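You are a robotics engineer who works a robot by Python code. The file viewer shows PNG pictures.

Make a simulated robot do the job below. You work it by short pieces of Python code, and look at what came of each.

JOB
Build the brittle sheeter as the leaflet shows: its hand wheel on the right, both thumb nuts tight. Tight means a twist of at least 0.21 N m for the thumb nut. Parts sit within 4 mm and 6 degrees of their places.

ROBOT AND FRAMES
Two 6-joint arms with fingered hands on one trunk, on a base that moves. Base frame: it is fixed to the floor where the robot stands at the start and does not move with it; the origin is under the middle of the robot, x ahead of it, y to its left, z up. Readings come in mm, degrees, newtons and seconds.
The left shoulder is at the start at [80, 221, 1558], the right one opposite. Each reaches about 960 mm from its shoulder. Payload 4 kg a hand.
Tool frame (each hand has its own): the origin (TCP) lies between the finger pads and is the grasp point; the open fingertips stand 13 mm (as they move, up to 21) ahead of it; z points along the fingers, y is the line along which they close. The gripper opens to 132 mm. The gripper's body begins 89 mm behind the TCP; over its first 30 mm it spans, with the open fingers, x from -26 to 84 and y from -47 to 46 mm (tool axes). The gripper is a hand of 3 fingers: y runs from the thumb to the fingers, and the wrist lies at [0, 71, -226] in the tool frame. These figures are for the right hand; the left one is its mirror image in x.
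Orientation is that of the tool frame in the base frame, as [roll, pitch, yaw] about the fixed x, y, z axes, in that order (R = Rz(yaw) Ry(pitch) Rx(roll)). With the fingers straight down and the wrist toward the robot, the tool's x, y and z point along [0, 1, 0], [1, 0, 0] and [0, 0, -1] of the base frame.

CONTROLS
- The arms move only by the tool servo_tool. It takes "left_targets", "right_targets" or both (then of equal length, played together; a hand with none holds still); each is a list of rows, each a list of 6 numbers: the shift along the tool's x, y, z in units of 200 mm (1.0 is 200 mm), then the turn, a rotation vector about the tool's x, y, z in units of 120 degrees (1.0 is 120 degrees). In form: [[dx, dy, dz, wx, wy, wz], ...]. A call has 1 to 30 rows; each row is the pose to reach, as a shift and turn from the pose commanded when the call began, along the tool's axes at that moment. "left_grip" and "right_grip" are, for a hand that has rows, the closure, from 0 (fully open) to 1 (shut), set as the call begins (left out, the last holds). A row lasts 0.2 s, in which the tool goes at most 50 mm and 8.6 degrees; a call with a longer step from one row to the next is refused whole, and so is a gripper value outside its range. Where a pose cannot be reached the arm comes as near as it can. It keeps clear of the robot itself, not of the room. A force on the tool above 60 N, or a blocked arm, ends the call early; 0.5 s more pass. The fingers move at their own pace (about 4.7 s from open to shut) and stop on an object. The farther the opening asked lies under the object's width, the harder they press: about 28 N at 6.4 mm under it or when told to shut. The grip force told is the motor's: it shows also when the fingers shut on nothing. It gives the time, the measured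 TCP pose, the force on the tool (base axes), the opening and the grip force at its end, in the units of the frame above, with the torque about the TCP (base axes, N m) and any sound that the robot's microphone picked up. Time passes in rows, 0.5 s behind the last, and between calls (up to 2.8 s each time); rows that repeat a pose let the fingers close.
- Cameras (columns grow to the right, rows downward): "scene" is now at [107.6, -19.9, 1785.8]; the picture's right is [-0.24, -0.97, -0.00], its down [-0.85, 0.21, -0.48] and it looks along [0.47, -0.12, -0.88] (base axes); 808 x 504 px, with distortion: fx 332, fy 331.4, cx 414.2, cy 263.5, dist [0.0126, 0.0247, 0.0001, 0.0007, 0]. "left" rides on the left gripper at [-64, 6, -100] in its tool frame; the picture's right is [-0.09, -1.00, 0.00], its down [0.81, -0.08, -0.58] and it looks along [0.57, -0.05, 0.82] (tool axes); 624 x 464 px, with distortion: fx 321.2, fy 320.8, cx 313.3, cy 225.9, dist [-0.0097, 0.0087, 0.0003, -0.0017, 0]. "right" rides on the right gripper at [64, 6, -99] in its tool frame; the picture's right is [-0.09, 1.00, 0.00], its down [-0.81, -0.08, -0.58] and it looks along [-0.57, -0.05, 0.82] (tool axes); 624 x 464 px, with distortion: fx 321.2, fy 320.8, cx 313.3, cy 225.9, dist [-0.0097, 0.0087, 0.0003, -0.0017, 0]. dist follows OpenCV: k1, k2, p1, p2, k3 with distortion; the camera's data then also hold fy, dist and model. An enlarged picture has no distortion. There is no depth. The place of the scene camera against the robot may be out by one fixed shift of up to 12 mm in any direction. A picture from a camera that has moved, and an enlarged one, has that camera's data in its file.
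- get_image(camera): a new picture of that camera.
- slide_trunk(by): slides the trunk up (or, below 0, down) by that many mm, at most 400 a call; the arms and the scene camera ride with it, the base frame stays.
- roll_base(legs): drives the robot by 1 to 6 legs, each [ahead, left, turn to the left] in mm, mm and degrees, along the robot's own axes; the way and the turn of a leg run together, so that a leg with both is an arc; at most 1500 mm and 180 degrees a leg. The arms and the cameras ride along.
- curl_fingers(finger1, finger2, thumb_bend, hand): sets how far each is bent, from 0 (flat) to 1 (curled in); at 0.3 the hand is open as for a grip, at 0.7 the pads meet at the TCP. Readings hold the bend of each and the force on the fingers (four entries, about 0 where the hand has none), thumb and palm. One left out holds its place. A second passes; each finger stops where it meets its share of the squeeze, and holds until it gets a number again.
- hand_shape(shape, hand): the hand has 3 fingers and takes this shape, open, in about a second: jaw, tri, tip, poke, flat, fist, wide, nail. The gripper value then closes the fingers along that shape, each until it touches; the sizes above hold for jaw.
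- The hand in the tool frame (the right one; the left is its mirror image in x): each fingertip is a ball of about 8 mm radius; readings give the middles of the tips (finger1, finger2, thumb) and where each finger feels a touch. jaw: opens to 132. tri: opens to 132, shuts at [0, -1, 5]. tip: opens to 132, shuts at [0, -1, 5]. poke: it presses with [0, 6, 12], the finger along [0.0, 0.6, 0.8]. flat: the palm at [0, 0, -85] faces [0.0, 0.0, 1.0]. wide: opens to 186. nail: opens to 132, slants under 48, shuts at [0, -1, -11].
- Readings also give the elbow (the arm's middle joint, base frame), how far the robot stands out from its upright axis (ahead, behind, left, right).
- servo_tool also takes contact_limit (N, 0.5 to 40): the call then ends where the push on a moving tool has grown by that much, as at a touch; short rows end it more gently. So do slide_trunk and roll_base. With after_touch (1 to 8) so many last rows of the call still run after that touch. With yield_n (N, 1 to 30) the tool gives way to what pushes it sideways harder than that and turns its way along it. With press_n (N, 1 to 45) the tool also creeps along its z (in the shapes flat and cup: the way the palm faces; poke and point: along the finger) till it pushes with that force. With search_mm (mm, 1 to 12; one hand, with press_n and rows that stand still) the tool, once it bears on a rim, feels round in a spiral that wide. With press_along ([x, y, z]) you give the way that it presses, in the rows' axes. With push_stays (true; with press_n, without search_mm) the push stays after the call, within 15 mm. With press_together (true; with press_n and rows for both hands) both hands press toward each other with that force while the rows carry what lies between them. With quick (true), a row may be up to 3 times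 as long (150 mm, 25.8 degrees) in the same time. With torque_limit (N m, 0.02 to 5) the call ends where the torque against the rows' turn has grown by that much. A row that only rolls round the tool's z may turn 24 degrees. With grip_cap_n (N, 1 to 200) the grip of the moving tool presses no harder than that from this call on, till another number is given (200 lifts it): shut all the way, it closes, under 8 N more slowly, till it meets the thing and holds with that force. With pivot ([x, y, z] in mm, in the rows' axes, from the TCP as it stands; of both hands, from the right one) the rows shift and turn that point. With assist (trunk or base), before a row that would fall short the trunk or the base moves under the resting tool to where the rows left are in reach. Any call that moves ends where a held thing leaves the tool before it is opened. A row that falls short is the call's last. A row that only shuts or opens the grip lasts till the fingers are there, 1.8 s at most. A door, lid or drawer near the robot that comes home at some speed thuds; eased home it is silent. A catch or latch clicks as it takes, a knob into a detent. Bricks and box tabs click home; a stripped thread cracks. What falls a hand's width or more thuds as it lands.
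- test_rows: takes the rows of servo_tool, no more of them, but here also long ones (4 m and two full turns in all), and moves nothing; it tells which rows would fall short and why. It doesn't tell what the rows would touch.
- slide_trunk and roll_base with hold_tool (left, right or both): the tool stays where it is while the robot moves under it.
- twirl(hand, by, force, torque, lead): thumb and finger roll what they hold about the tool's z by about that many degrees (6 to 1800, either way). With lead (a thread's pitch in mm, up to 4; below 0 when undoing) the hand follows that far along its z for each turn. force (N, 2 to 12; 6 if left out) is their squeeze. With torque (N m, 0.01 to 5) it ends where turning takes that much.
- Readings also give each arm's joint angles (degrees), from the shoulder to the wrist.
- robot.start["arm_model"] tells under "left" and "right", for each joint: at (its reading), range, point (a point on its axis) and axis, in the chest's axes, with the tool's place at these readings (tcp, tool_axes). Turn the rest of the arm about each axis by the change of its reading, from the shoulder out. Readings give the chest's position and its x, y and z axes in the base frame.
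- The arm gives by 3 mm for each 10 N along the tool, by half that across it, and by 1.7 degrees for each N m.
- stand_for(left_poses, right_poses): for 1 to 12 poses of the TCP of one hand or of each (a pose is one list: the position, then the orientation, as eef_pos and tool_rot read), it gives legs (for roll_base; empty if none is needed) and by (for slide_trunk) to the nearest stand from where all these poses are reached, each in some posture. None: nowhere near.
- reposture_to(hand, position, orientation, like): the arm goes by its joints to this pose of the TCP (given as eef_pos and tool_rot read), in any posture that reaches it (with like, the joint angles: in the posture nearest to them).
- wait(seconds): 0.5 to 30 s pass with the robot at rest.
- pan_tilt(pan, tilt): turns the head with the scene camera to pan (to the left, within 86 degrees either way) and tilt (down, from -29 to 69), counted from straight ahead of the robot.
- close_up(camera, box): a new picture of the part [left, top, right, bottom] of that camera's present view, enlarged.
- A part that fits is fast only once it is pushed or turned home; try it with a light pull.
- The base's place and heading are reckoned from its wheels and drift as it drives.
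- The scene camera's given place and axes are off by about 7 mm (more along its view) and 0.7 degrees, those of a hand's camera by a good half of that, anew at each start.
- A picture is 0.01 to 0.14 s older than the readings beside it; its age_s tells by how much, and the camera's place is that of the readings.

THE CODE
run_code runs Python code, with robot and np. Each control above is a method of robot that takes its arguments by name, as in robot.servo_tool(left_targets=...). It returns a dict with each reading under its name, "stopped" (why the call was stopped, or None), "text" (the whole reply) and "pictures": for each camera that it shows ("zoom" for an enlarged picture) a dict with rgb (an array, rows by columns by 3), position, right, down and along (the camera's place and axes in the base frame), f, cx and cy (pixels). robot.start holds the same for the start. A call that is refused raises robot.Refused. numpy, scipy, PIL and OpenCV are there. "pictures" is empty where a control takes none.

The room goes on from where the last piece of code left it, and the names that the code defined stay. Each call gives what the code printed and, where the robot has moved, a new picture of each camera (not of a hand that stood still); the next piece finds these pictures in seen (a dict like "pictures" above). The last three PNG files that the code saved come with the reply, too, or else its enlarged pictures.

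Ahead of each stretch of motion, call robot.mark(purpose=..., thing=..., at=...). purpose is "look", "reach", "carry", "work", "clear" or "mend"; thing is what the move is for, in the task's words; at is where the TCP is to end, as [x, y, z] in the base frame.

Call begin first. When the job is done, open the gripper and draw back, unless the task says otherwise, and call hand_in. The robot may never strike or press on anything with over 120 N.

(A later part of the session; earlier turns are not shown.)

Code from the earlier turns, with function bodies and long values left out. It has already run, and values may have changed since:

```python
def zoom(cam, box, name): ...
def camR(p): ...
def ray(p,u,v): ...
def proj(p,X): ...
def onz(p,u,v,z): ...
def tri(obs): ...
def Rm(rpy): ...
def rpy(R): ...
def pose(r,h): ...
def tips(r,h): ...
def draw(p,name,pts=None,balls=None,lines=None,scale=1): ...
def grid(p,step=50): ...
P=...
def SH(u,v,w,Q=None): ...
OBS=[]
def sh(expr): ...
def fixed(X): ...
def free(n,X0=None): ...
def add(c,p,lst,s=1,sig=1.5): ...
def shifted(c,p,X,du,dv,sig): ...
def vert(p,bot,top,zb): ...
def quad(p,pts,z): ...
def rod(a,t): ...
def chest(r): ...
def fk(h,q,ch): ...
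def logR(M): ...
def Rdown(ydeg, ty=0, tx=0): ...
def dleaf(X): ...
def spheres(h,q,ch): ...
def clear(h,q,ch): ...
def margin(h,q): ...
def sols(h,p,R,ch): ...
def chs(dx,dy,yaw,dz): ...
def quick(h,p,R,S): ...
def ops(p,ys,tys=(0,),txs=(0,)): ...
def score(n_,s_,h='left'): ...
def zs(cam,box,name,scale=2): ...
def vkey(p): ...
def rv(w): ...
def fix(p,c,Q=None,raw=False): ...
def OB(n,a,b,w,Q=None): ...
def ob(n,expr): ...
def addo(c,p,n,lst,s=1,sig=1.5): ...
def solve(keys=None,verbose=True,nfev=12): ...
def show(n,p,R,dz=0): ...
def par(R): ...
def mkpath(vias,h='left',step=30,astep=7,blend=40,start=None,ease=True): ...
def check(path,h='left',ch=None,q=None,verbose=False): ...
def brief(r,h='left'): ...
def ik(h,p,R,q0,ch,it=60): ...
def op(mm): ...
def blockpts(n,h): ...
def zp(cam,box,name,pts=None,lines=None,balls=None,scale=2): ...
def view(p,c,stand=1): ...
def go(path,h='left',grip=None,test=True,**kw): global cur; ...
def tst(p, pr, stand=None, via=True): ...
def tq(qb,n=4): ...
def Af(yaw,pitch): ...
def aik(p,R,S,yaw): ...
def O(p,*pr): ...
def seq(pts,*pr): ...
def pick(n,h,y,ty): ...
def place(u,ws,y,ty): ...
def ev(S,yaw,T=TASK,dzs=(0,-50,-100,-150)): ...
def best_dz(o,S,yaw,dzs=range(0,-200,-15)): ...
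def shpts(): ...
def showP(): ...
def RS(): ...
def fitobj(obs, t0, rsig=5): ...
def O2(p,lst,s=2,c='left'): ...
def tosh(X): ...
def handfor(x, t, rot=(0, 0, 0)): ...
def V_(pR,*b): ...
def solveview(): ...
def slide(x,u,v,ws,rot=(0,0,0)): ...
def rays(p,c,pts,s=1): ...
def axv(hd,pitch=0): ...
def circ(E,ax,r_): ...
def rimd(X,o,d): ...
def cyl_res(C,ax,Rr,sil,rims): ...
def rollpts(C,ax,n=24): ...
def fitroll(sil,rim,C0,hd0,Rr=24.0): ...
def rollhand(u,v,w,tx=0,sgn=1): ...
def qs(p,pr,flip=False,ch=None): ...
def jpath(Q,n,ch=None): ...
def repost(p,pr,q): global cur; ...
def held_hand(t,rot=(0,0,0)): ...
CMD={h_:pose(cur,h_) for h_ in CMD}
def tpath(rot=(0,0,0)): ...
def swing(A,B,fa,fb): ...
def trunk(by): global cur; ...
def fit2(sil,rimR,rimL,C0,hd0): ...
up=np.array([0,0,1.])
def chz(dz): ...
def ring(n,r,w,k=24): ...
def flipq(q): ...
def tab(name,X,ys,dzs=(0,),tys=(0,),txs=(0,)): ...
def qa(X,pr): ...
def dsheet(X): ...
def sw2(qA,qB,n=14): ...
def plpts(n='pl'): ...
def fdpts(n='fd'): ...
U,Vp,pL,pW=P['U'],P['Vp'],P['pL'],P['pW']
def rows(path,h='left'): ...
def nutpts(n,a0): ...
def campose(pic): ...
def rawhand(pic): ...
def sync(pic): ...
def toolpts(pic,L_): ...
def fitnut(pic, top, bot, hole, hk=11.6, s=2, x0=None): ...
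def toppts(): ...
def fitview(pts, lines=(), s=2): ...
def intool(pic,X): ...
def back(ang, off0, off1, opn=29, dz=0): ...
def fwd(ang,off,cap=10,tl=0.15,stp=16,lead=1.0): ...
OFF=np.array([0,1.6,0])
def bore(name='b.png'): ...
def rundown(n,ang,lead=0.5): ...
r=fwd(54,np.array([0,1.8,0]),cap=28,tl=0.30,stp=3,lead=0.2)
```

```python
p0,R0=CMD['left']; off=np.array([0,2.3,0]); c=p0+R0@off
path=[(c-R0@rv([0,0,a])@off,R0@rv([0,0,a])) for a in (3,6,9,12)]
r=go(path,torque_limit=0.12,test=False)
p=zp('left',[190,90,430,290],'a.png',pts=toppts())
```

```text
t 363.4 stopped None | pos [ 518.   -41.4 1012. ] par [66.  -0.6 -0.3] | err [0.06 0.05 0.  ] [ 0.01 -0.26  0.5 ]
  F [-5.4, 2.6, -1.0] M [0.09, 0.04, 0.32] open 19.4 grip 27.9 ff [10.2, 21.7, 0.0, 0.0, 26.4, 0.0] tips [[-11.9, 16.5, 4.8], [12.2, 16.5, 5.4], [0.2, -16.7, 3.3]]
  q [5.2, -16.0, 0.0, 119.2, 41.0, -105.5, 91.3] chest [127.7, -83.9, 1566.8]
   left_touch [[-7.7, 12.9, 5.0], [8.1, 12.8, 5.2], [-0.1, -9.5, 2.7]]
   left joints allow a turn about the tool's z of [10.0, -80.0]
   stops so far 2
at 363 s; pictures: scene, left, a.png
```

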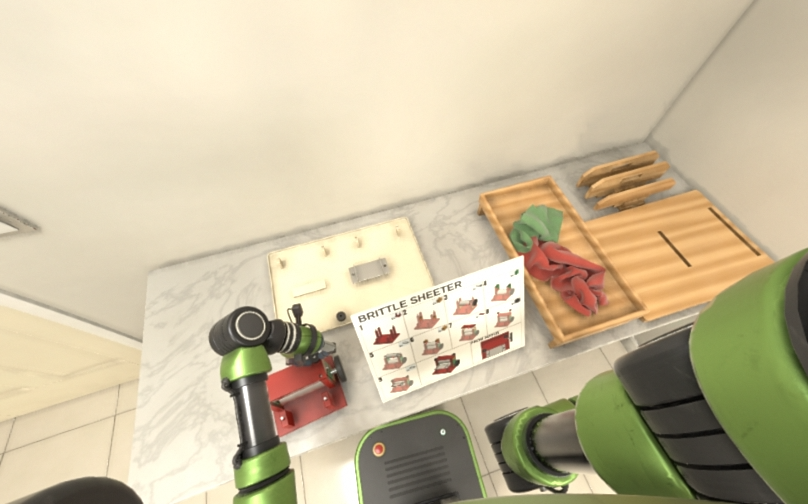

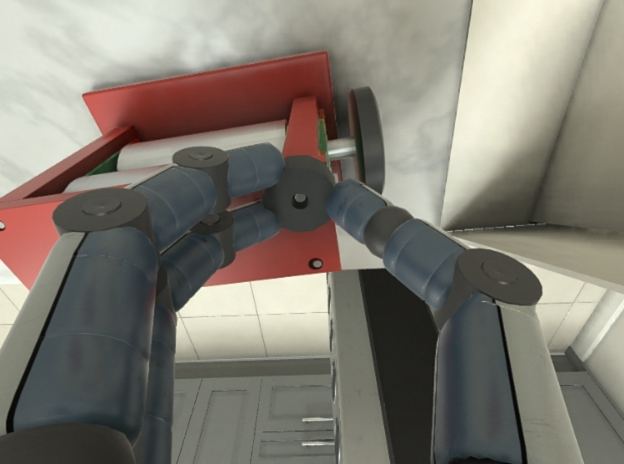

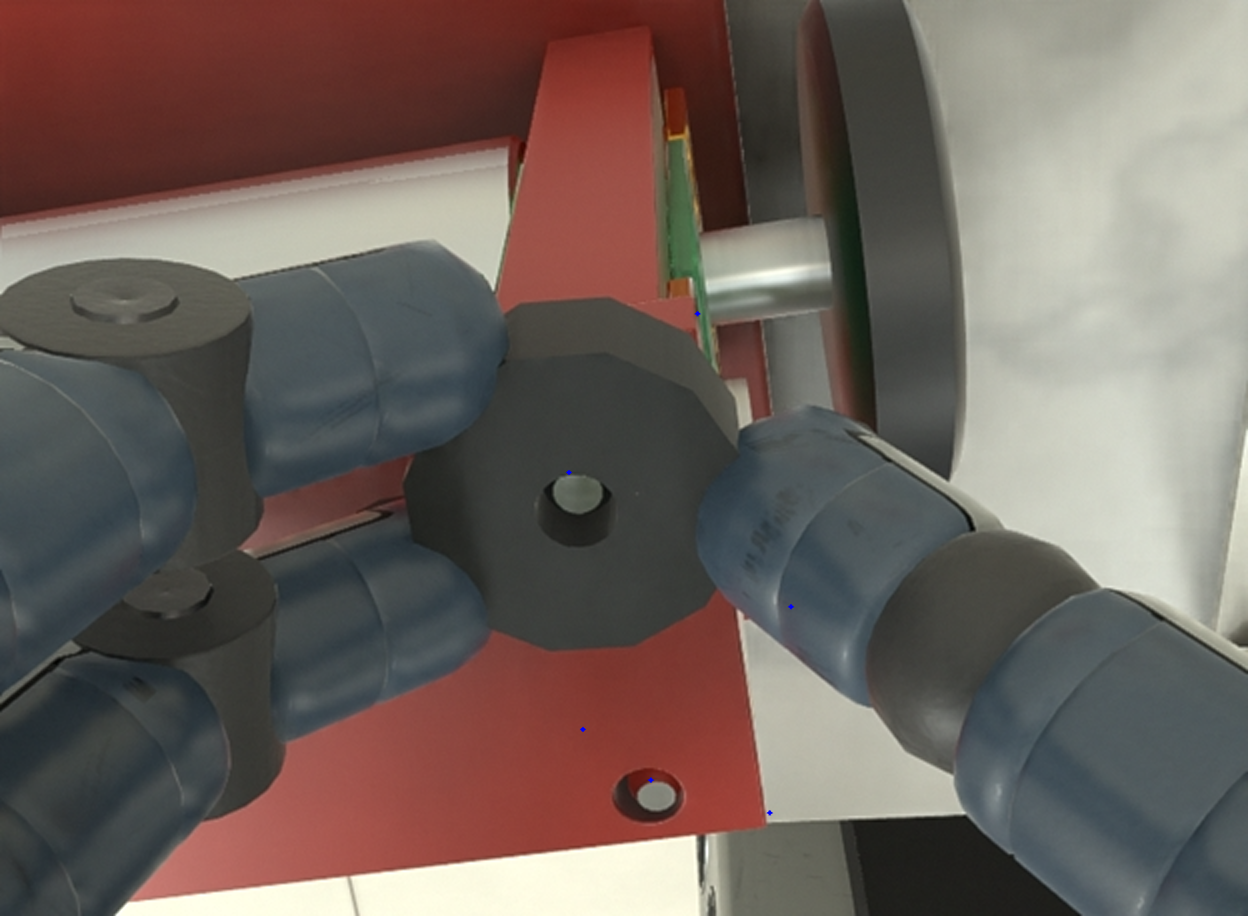

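```python
p0,R0=CMD['left']
robot.mark(purpose='clear',thing='thumb nut (right)',at=(p0+up*25).tolist())
r=go([(p0,R0),(p0+up*2,R0),(p0+up*6,R0)],grip=op(35),test=False)
trunk(20)
p=zp('left',[190,90,430,290],'a.png',pts=toppts())
CMD['left']=((rawhand(p)[0]+CMD['left'][0])/2,CMD['left'][1])
prn=(20,0,0); Rn=Rdown(*prn); NT=np.array([0,1.8,5.0]); gn=OB('n1',0,0,10.6)-Rn@NT
p0,R0=CMD['left']
path1=mkpath([(p0+[45,-12,2],(58,0,-6),25),([615,-105,985],(36,0,-7),40),(gn+[0,0,36],prn)],step=28,astep=8)
q=check(path1,verbose=True)
tab('sL',SH(-U,-Vp,146),[185,190,195,200,260,270,275,280]); tab('sL',SH(-U,-Vp,172),[260,265,270,275])
```

```text
t 366.2 stopped None | pos [ 518.2  -40.3 1017.9] par [65.4 -0.5 -0.5] | err [ 0.24  1.13 -0.1 ] [ 0.23 -0.17 -0.25]
  F [-0.3, -0.1, -0.2] M [-0.02, 0.0, 0.01] open 35.3 grip 0.1 ff [0.0, 0.0, 0.0, 0.1, 0.1, 0.0] tips [[-12.1, 25.3, 4.5], [11.6, 26.4, 5.1], [0.0, -25.6, 3.6]]
  q [5.0, -15.8, 0.0, 120.0, 41.0, -106.6, 91.6] chest [127.3, -86.1, 1567.2]
   left joints allow a turn about the tool's z of [10.0, -80.0]
   stops so far 2
t 367.2 stopped None | pos [ 516.8  -41.9 1035.8] par [65.4 -0.4 -0.4] | err [0. 0. 0.] [0. 0. 0.]
  F [1.5, -0.2, -0.3] M [0.0, 0.0, 0.0] open 35.3 grip 0.1 ff [0.1, 0.0, 0.0, 0.0, 0.1, 0.1] tips [[-12.1, 25.3, 4.5], [11.6, 26.4, 5.1], [0.0, -25.6, 3.6]]
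  q [4.9, -15.9, 0.0, 120.2, 41.1, -106.6, 91.8] chest [128.0, -84.7, 1587.1]
   stops so far 2
[-840.0, 0.0]
0 [ 527.  -44. 1037.] [64. -0. -2.] [   3.  -13.  118.   40. -107.   92.] e=0.0 cl=58
1 [ 546.  -50. 1037.] [61. -0. -4.] [   2.  -10.  115.   38. -109.   91.] e=0.0 cl=52
2 [ 568.  -60. 1031.] [55. -0. -6.] [  -0.   -6.  111.   35. -110.   87.] e=0.0 cl=46
3 [ 583.  -74. 1017.] [49.  0. -6.] [  -2.   -3.  105.   34. -111.   82.] e=0.0 cl=43
4 [ 598.  -88. 1002.] [43.  0. -7.] [  -4.    1.   99.   33. -111.   76.] e=0.0 cl=46
5 [ 610. -102.  985.] [37.  0. -6.] [  -5.    4.   92.   32. -111.   70.] e=0.0 cl=55
6 [ 619. -114.  965.] [32.  0. -5.] [  -5.    7.   85.   31. -110.   63.] e=0.0 cl=64
7 [ 625. -126.  944.] [26.  0. -3.] [  -6.   11.   76.   31. -109.   57.] e=0.1 cl=77
8 [ 629. -134.  926.] [22.  0. -1.] [  -6.   14.   69.   30. -109.   52.] e=0.0 cl=76
9 [ 631. -139.  917.] [20.  0.  0.] [  -7.   16.   64.   29. -108.   49.] e=0.0 cl=73
rows 10 ik_err 0.1 leaflet 43 limit 4.1 maxdq 9
sL dz 0 y 185 0 0 [  20.  -37.  129.   -4.  -52. -173.] flip [176.  52.   7.] cl 218
sL dz 0 y 190 0 0 [  17.  -37.  129.  -10.  -53. -164.] flip [170.  53.  16.] cl 218
sL dz 0 y 195 0 0 [  15.  -36.  129.  -16.  -55. -155.] flip [164.  55.  25.] cl 215
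sL dz 0 y 200 0 0 [  13.  -36.  128.  -20.  -58. -147.] flip [160.  58.  33.] cl 213
sL dz 0 y 260 0 0 [   3.  -25.  123.  -40. -100.  -89.] flip [140. 100.  91.] cl 168
sL dz 0 y 270 0 0 [   3.  -23.  121.  -40. -107.  -82.] flip [140. 107.  98.] cl 166
sL dz 0 y 275 0 0 [   4.  -22.  121.  -40. -110.  -79.] flip [140. 110. 101.] cl 166
sL dz 0 y 280 0 0 [   5.  -21.  120.  -39. -113.  -76.] flip [141. 113. 104.] cl 166
sL dz 0 y 260 0 0 [   3.  -25.  127.  -41. -104.  -92.] flip [139. 104.  88.] cl 183
sL dz 0 y 265 0 0 [   3.  -24.  126.  -41. -107.  -89.] flip [139. 107.  91.] cl 181
sL dz 0 y 270 0 0 [   3.  -23.  126.  -41. -110.  -85.] flip [139. 110.  95.] cl 181
sL dz 0 y 275 0 0 [   4.  -22.  125.  -41. -113.  -82.] flip [139. 113.  98.] cl 181
at 367 s; pictures: scene, right, left, a.png
```

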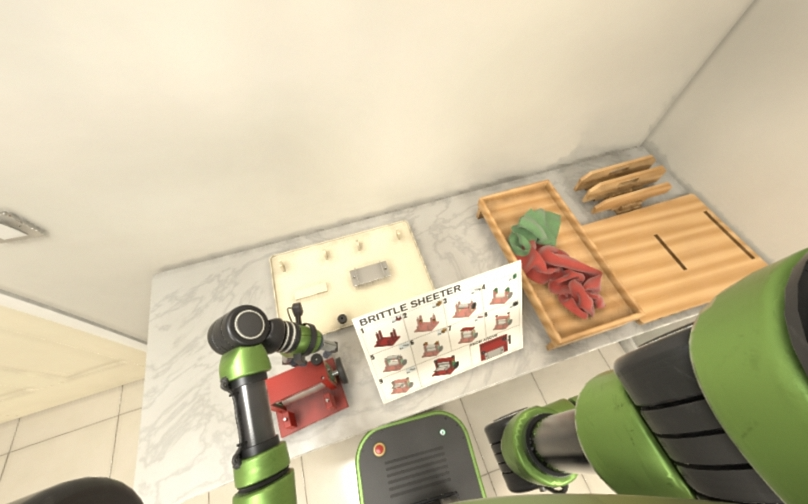

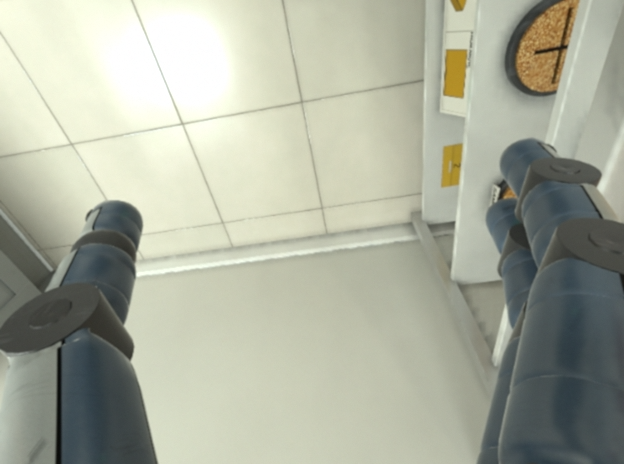

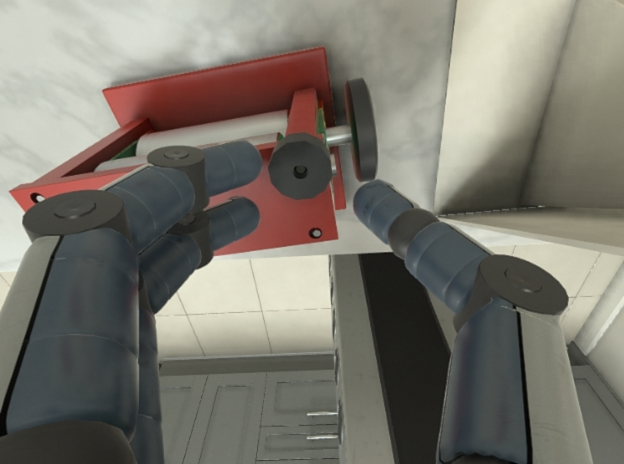

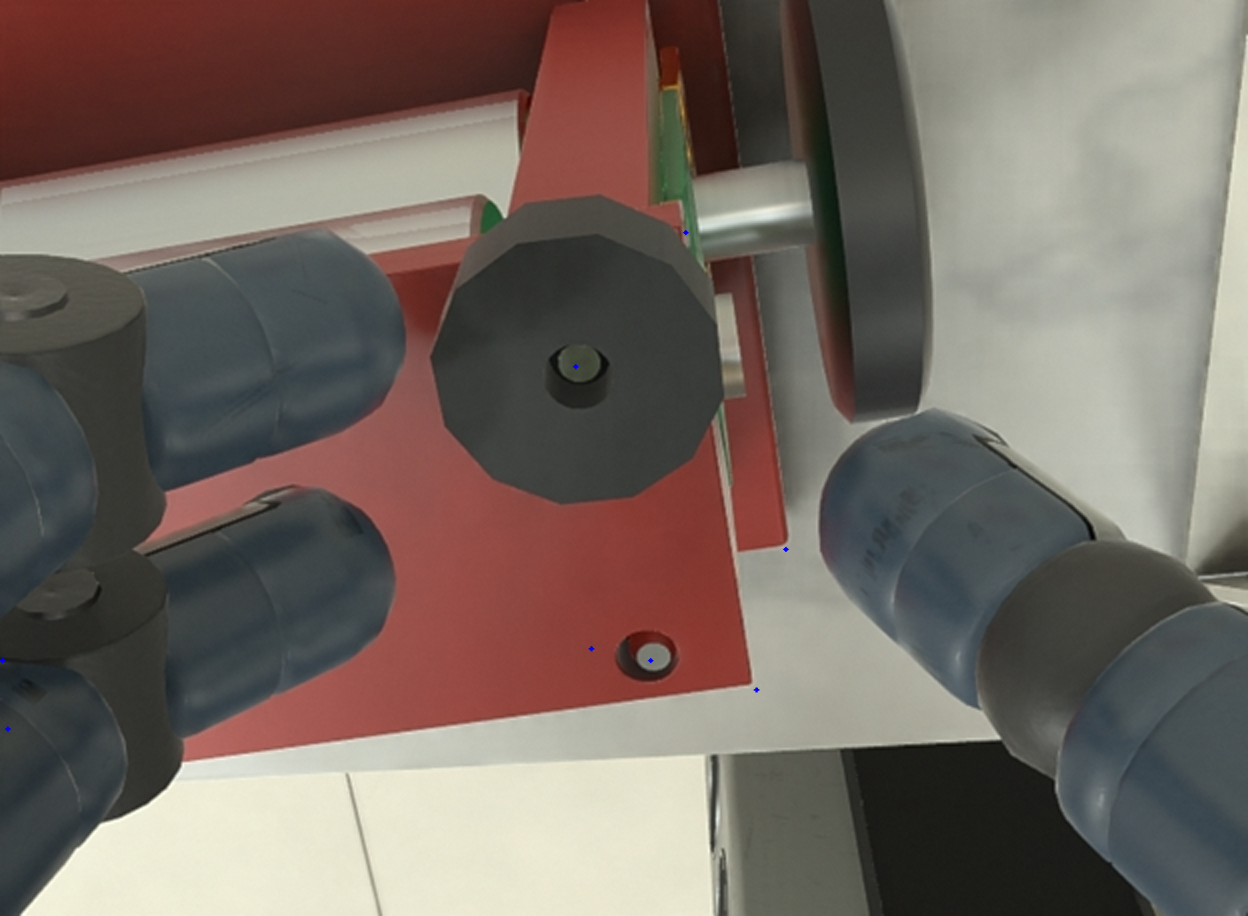

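```python
pw_=robot.close_up(camera='left',box=[0,165,100,240])['pictures']['zoom']
fitview([(p,SH(U,Vp,P['Hs']),578,363,1),(p,SH(U,-Vp,P['Hp']),653,657,1),(p,SH(P['Bu'],P['Bf'],P['hb']),789,545,1.5)])
print('plate hole',tosh(onz(fix(p,'left'),(646.5)/2-.5,(656.5)/2-.5,SH(0,0,134)[2]))-[U,-Vp,0])
draw(fix(pw_,'left'),'b.png',pts=toppts(),scale=1)
p0,R0=CMD['left']
path1=mkpath([(p0+[45,-12,2],(58,0,-6),25),([615,-105,985],(36,0,-7),40),(gn+[0,0,36],prn)],step=28,astep=8)
robot.mark(purpose='reach',thing='thumb nut (left)',at=gn.tolist())
r=go(path1)
p=zp('left',[190,60,430,260],'a.png',pts=nutpts('n1',4.6)+fdpts())
```

```text
view [-0.17  0.34  0.16  0.05  0.04 -0.04] sd [0.49 0.26 0.95 0.13 0.13 0.14] res [ 0.1 -0.1 -0.   0.  -0.5  0.5]
plate hole [ -0.67   1.05 134.  ]
t 369.7 stopped None | pos [ 630.4 -140.5  917.1] par [20.  -0.2  0.5] | err [-0.5  -1.84 -0.36] [-0.36  0.4  -0.  ]
  F [0.4, -0.7, 1.1] M [0.0, -0.04, -0.01] open 35.3 grip 0.1 ff [0.0, 0.0, 0.0, 0.1, 0.0, 0.0] tips [[-12.1, 25.3, 4.5], [11.6, 26.4, 5.1], [0.0, -25.6, 3.6]]
  q [-6.3, 15.4, 0.0, 65.3, 29.9, -108.4, 48.9] chest [130.4, -86.5, 1585.9]
   left joints allow a turn about the tool's z of [20.0, -120.0]
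   stops so far 2
at 370 s; pictures: scene, left, b.png, a.png
```

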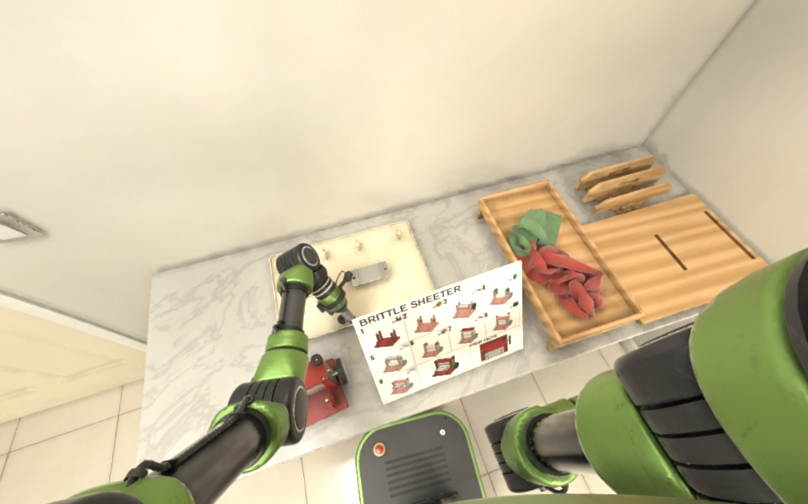

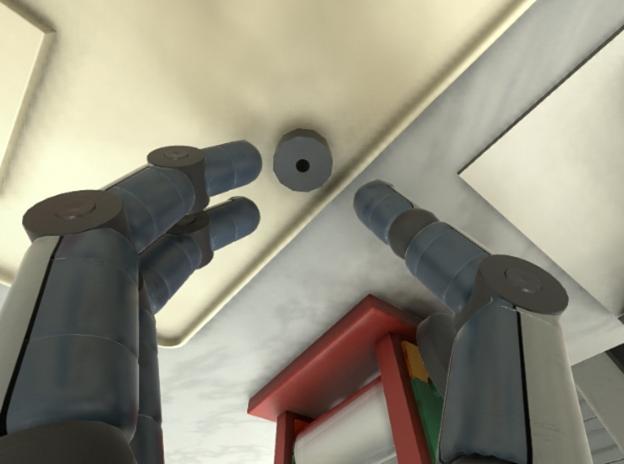

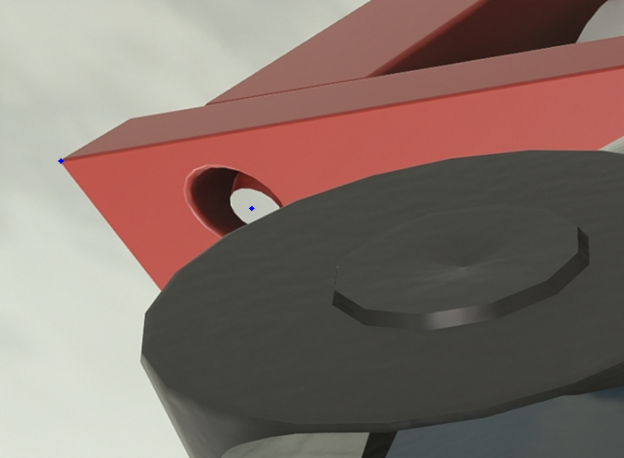

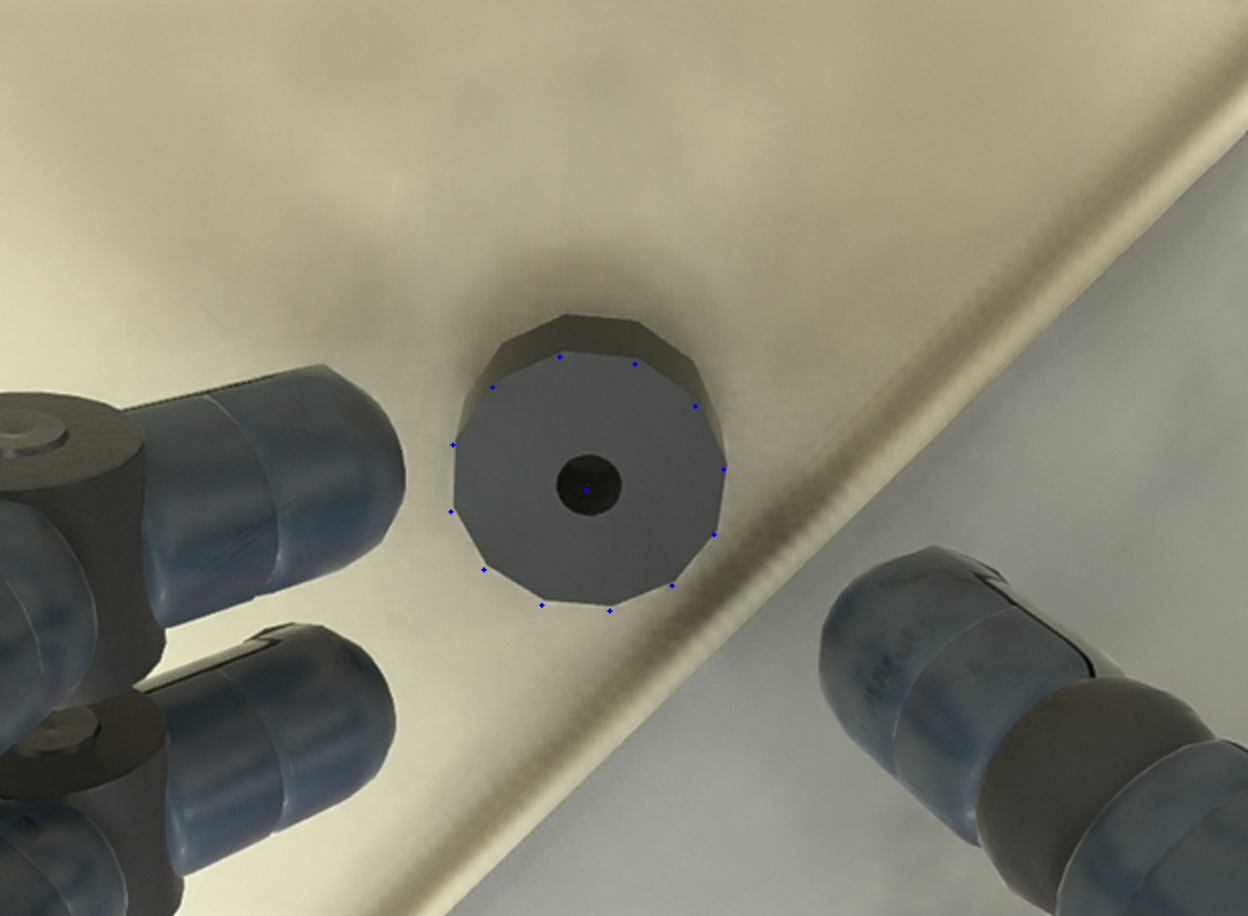

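```python
pw_=zp('left',[130,0,600,430],'a.png',pts=toppts()+[OB('n1',0,0,P['hN'])])
ps=zp('scene',[265,305,355,355],'c.png',scale=1.5)
# an older view from the sheeter's side
old=[o[1] for o in OBS if o[0]=='left' and getattr(o[2],'name','').startswith('n1')][-1]
draw(fix(old,'left'),'b.png',scale=2)
```

```text
at 370 s; pictures: a.png, c.png, b.png
```

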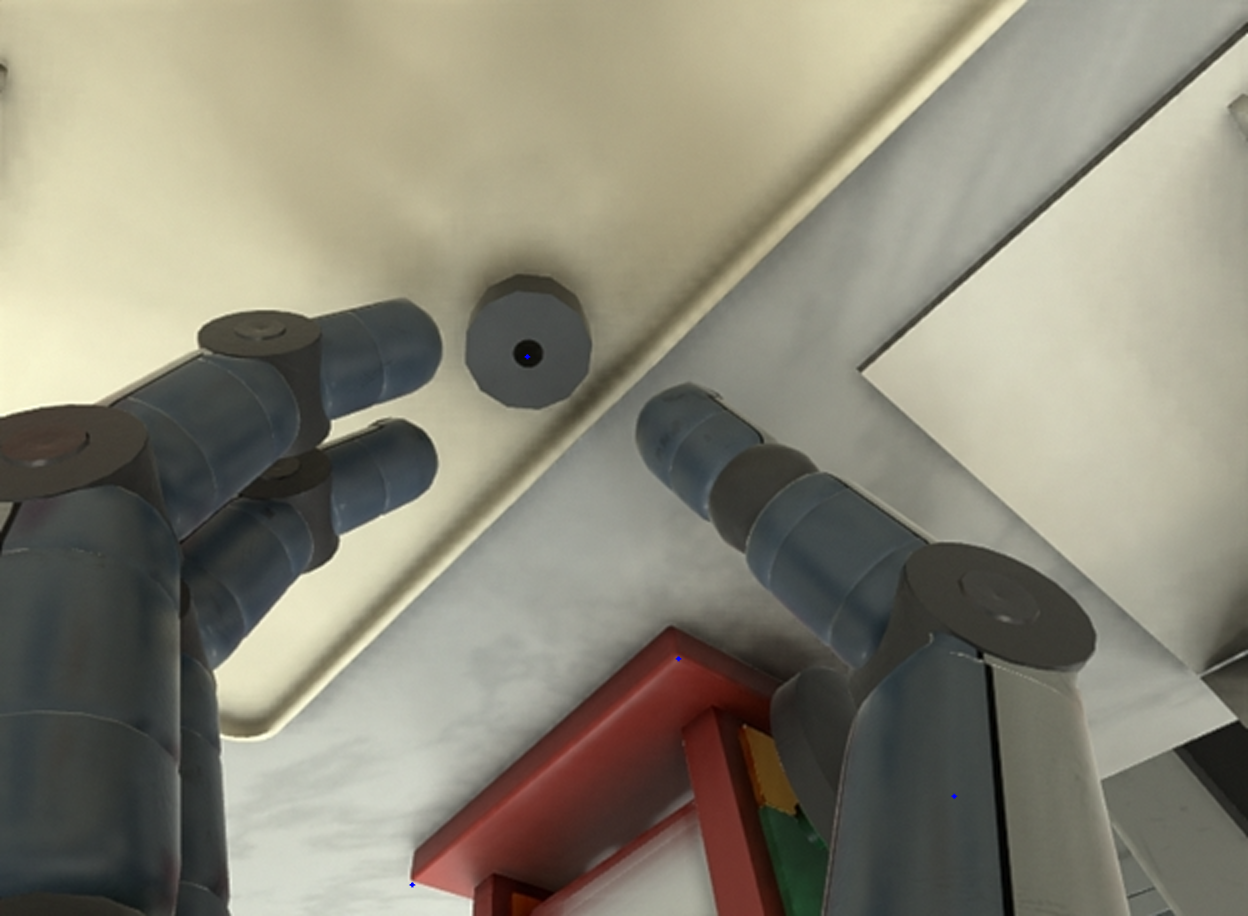

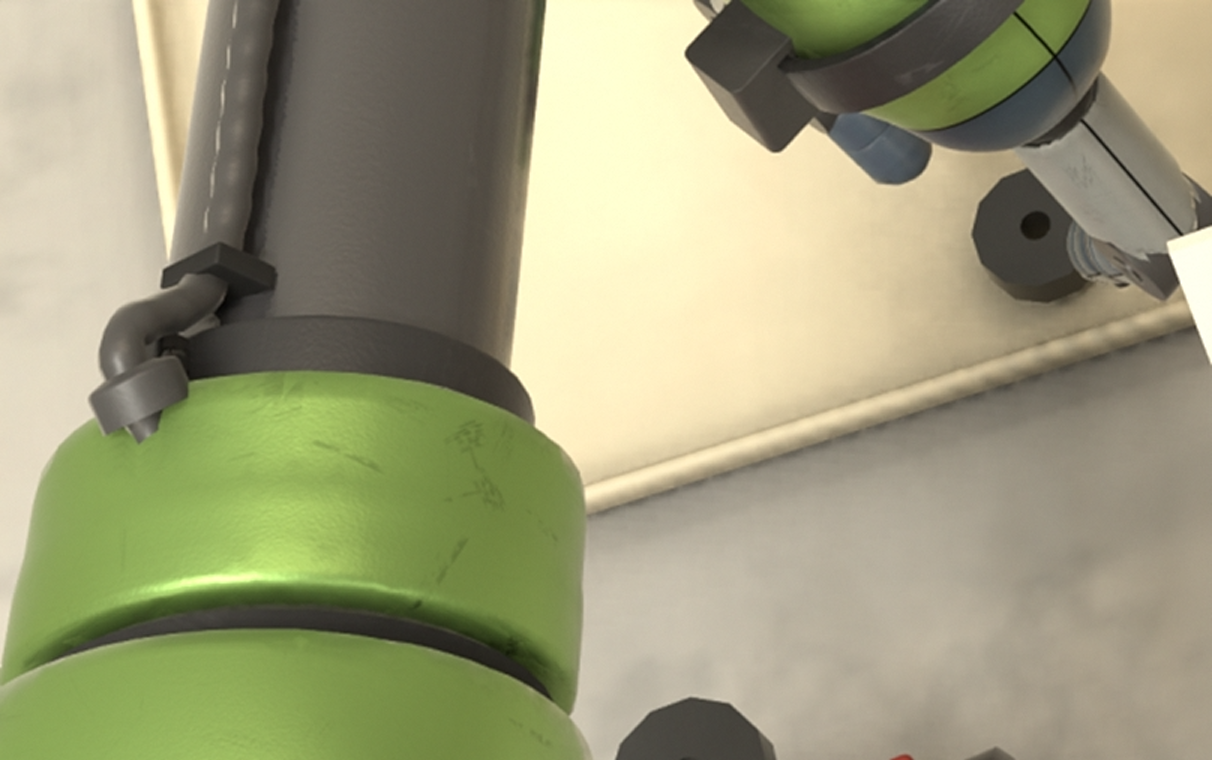

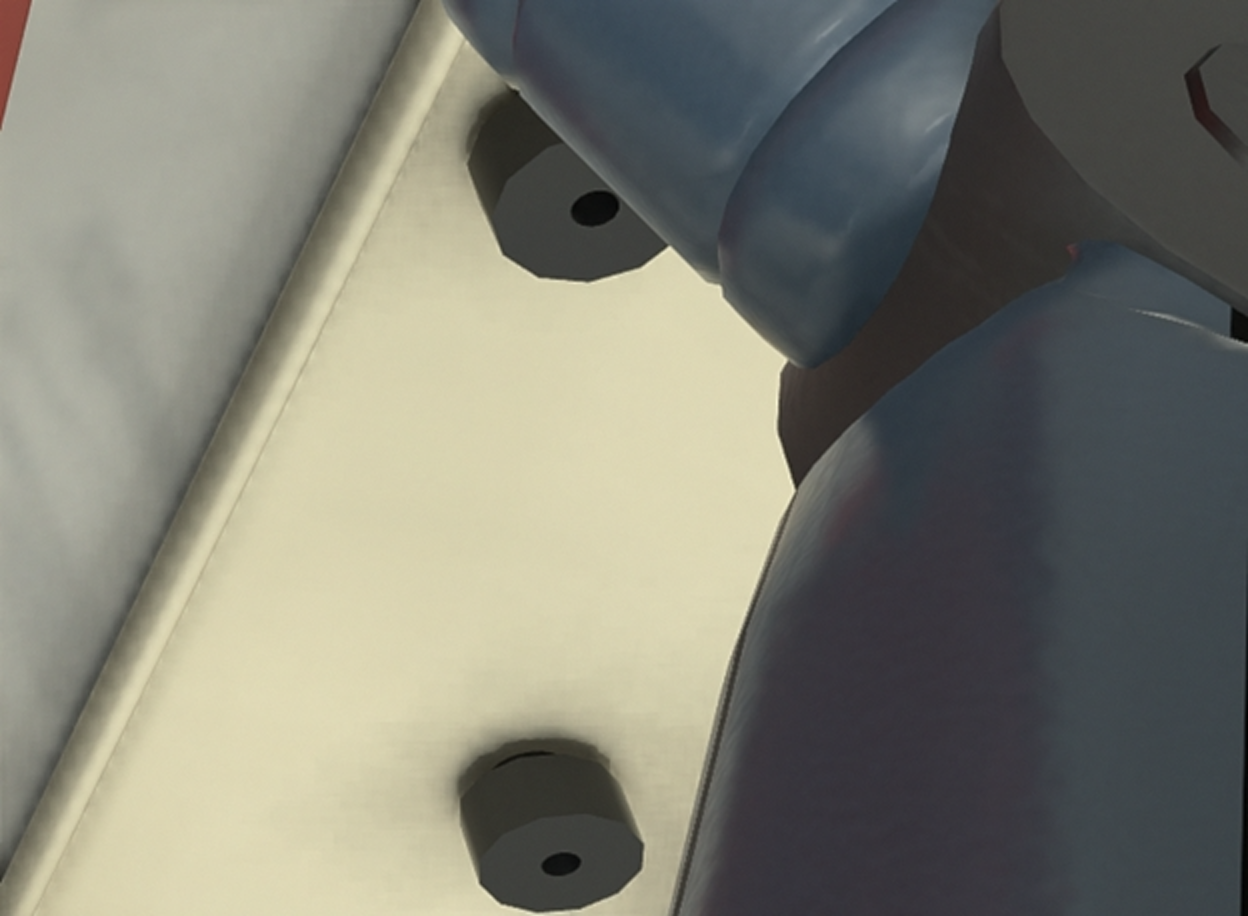

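```python
fitview([(p,OB('n1',0,0,P['hN']),589,485,0.5),(pw_,SH(-P['Bu'],P['Bb'],P['hb']),411,882,1),(pw_,SH(P['Bu'],P['Bb'],0),672,625,1.5)])
c=OB('n1',0,0,0); nn=np.array([np.cos(np.radians(165)),np.sin(np.radians(165)),0])
for nm,pic,uv in [('outer here',p,(860,478)),('dark foot here',p,(760,505)),('inner old',old,(398,170)),('outer old',old,(335,180))]:
    print(nm,[ (w,round(float((onz(fix(pic,'left'),uv[0]/2,uv[1]/2,c[2]+w)-c)@nn),1)) for w in (-3,0,2,4,6,8)])
```

```text
view [0.15 0.44 0.52 0.02 0.01 0.06] sd [0.2  0.36 0.9  0.14 0.15 0.12] res [-0.1 -0.   0.6  0.2  0.   0.2]
outer here [(-3, 28.4), (0, 27.1), (2, 26.3), (4, 25.4), (6, 24.6), (8, 23.8)]
dark foot here [(-3, 21.9), (0, 20.8), (2, 20.0), (4, 19.2), (6, 18.5), (8, 17.7)]
inner old [(-3, 17.7), (0, 19.5), (2, 20.7), (4, 21.9), (6, 23.1), (8, 24.4)]
outer old [(-3, 26.0), (0, 27.8), (2, 28.9), (4, 30.0), (6, 31.2), (8, 32.3)]
at 370 s; pictures: none, as the robot has not moved
```

```python
gn=OB('n1',0,0,11.0)-Rn@NT
path=mkpath([(gn+[0,0,18],prn,10),(gn,prn)],step=12)
check(path)
r=go(path,grip=op(30))
p=zp('left',[190,90,430,290],'a.png',pts=nutpts('n1',4.6))
pw_=zp('left',[130,0,600,430],'b.png',pts=toppts()+[OB('n1',0,0,P['hN'])])
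a=rawhand(p); print(a[1].T@(OB('n1',0,0,10.6)-a[0]))
```

```text
rows 5 ik_err 0.1 leaflet 66 limit 7.5 maxdq 3
t 371.1 stopped None | pos [ 630.6 -137.2  886.5] par [20.  -0.2  0.2] | err [-0.3   1.46  4.64] [-0.26  0.12 -0.  ]
  F [-1.9, 1.5, 12.0] M [0.0, 0.3, -0.06] open 31.1 grip 0.0 ff [0.1, 0.0, 0.0, 0.0, 12.2, 0.0] tips [[-11.7, 23.2, 4.5], [11.2, 23.1, 5.1], [-0.1, -23.2, 4.1]]
  q [-6.2, 17.4, 0.0, 56.9, 28.7, -102.8, 45.4] chest [126.3, -85.6, 1586.9]
   left_touch [None, None, [4.0, -24.8, 14.1]]
   left joints allow a turn about the tool's z of [230.0, -120.0]
   stops so far 2
[-2.06  2.63  9.54]
at 371 s; pictures: scene, left, a.png, b.png
```

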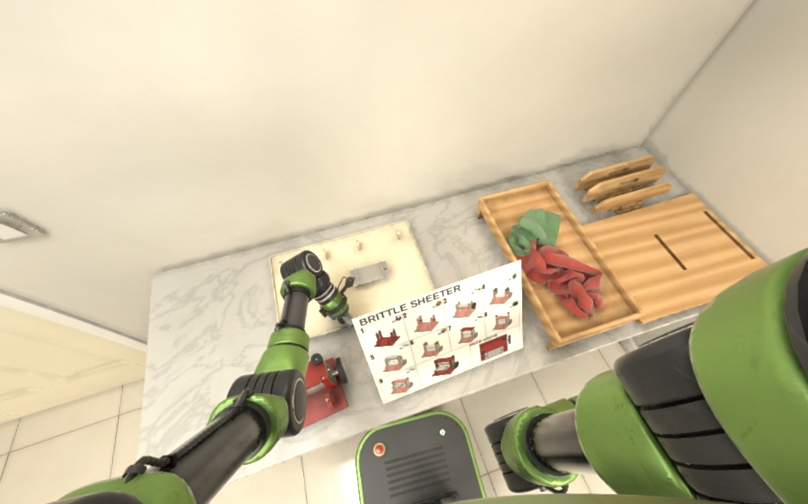

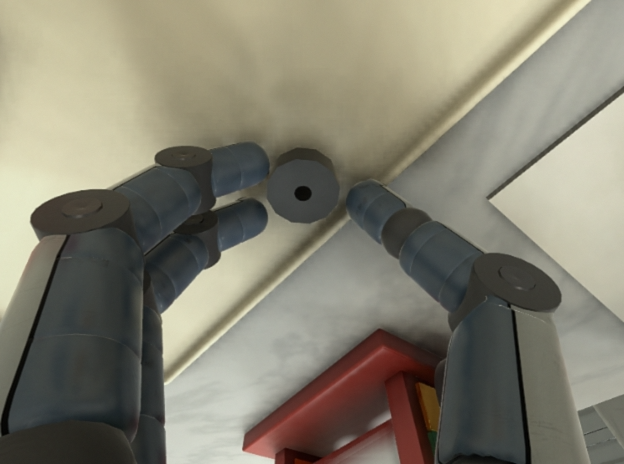

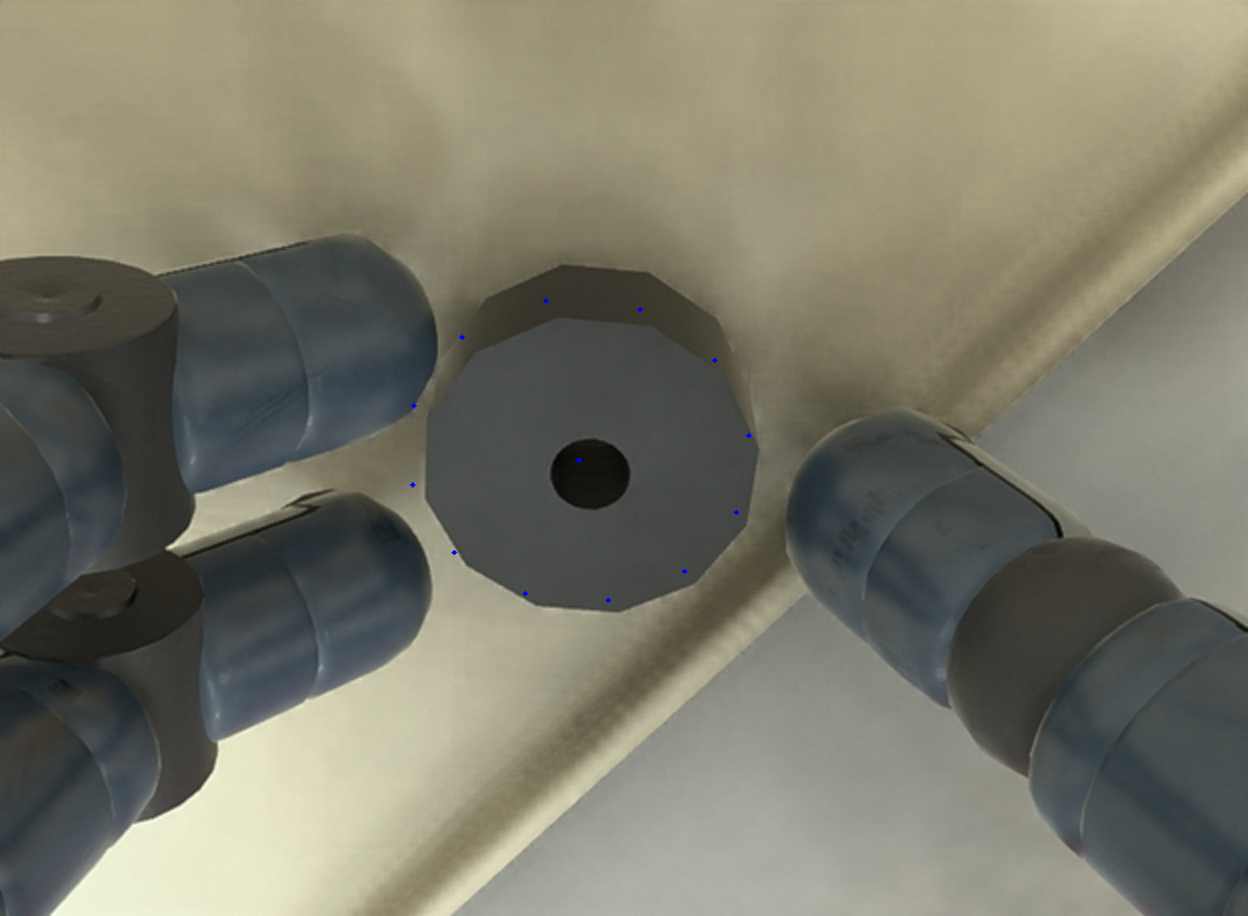

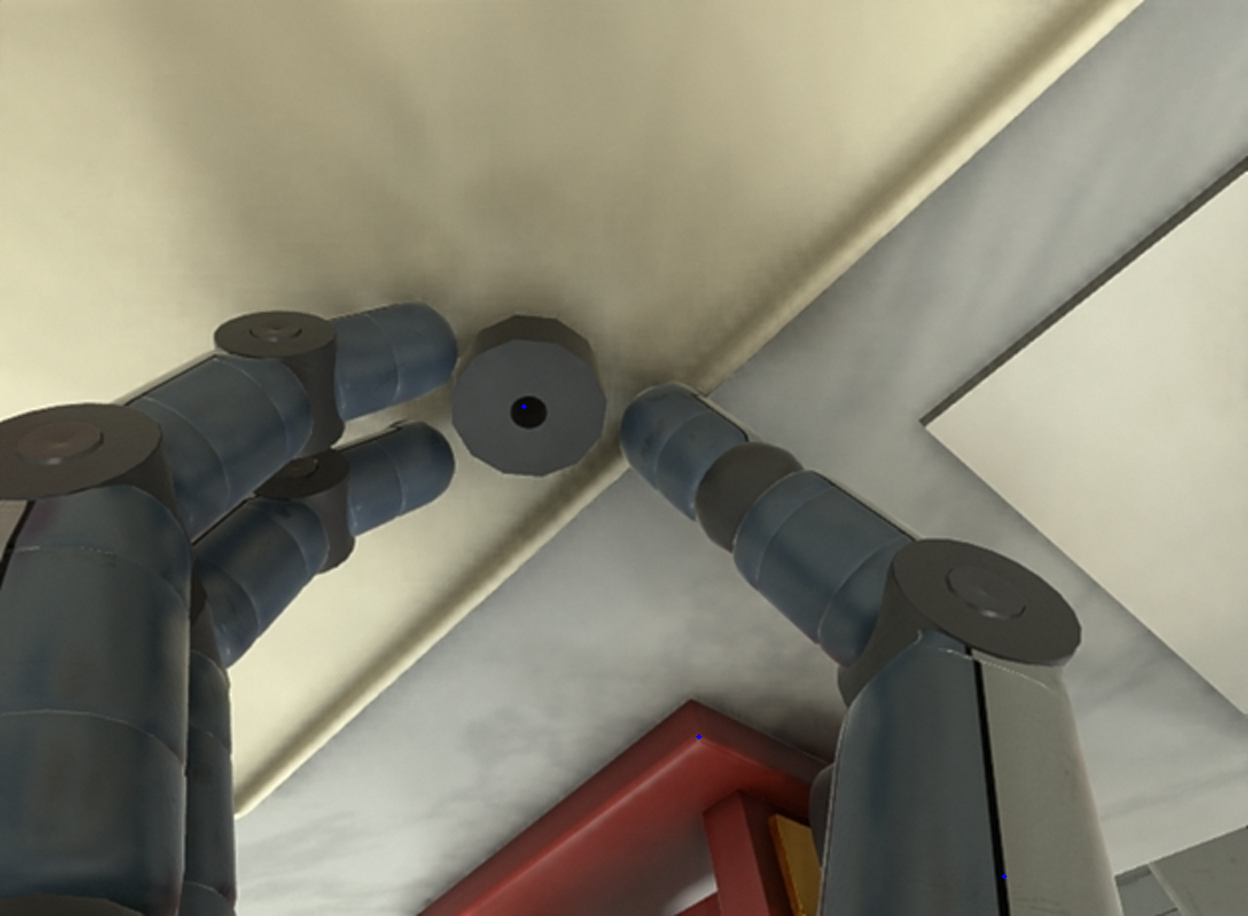

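```python
fitview([(p,OB('n1',0,0,P['hN']),590,474,0.5),(pw_,SH(P['Bu'],P['Bb'],0),692,699,1.5),(p,nutpts('n1',4.6)[1],427,418,1),(p,nutpts('n1',4.6)[7],747,524,1)])
print(intool(p,OB('n1',0,0,11)),CMD['left'][0]-gn)
pm=CMD['left'][0]; CMD['left']=(np.array([pm[0]+0.3,pm[1]-0.2,pm[2]-3.7]),Rn)
prn=(52,0,0); Rn2=Rdown(*prn); c=OB('n1',0,0,10.6)
path=[(c+up*d-Rdown(y)@NT,Rdown(y)) for d,y in ((4.5,20),(6,24),(6,32),(5.5,40),(4.5,47),(3,52),(1.2,52),(0,52))]
check(path)
print(np.round(np.array(rows(path))*[200,200,200,120,120,120],1))
```

```text
view [ 1.35 -0.67 -0.12  0.01  0.01  0.02] sd [0.16 0.35 0.67 0.15 0.15 0.14] res [ 0.3 -0.6  0.3  0.3 -0.4  0.7 -0.3  0.4]
[-0.97  1.59  9.01] [-0.13  1.    4.01]
rows 8 ik_err 0.2 leaflet 67 limit 12.9 maxdq 6
[[ -0.7  -0.4  -3.8   0.    0.    0. ]
 [ -0.8  -0.4  -5.3   0.    0.   -4. ]
 [ -1.1  -0.4  -5.3   0.    0.  -12. ]
 [ -1.3  -0.3  -4.8   0.    0.  -20. ]
 [ -1.5  -0.2  -3.8   0.    0.  -27. ]
 [ -1.6  -0.2  -2.3   0.    0.  -32. ]
 [ -1.6  -0.2  -0.5   0.    0.  -32. ]
 [ -1.6  -0.2   0.7   0.    0.  -32. ]]
at 371 s; pictures: none, as the robot has not moved
```

```python
robot.mark(purpose='mend',thing='thumb nut (left)',at=path[-1][0].tolist())
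r=go(path)
p=zp('left',[190,90,430,290],'a.png',pts=nutpts('n1',4.6))
a=rawhand(p); print(a[1].T@(OB('n1',0,0,10.6)-a[0]))
```

```text
t 373.1 stopped None | pos [ 630.2 -139.2  882. ] par [52.2 -0.1 -0.2] | err [-1.28  0.27  0.54] [ 0.1 -0.2  0.2]
  F [-0.9, -0.4, -0.2] M [0.02, 0.03, -0.01] open 31.1 grip 0.0 ff [0.1, 0.1, 0.1, 0.0, 0.0, 0.1] tips [[-11.7, 23.2, 4.5], [11.2, 23.1, 5.1], [-0.5, -24.9, 3.8]]
  q [-4.1, 10.8, 0.0, 65.9, 38.6, -88.0, 70.9] chest [128.6, -85.9, 1586.2]
   left joints allow a turn about the tool's z of [260.0, -90.0]
   stops so far 2
[-0.46  1.09  7.03]
at 373 s; pictures: scene, left, a.png
```

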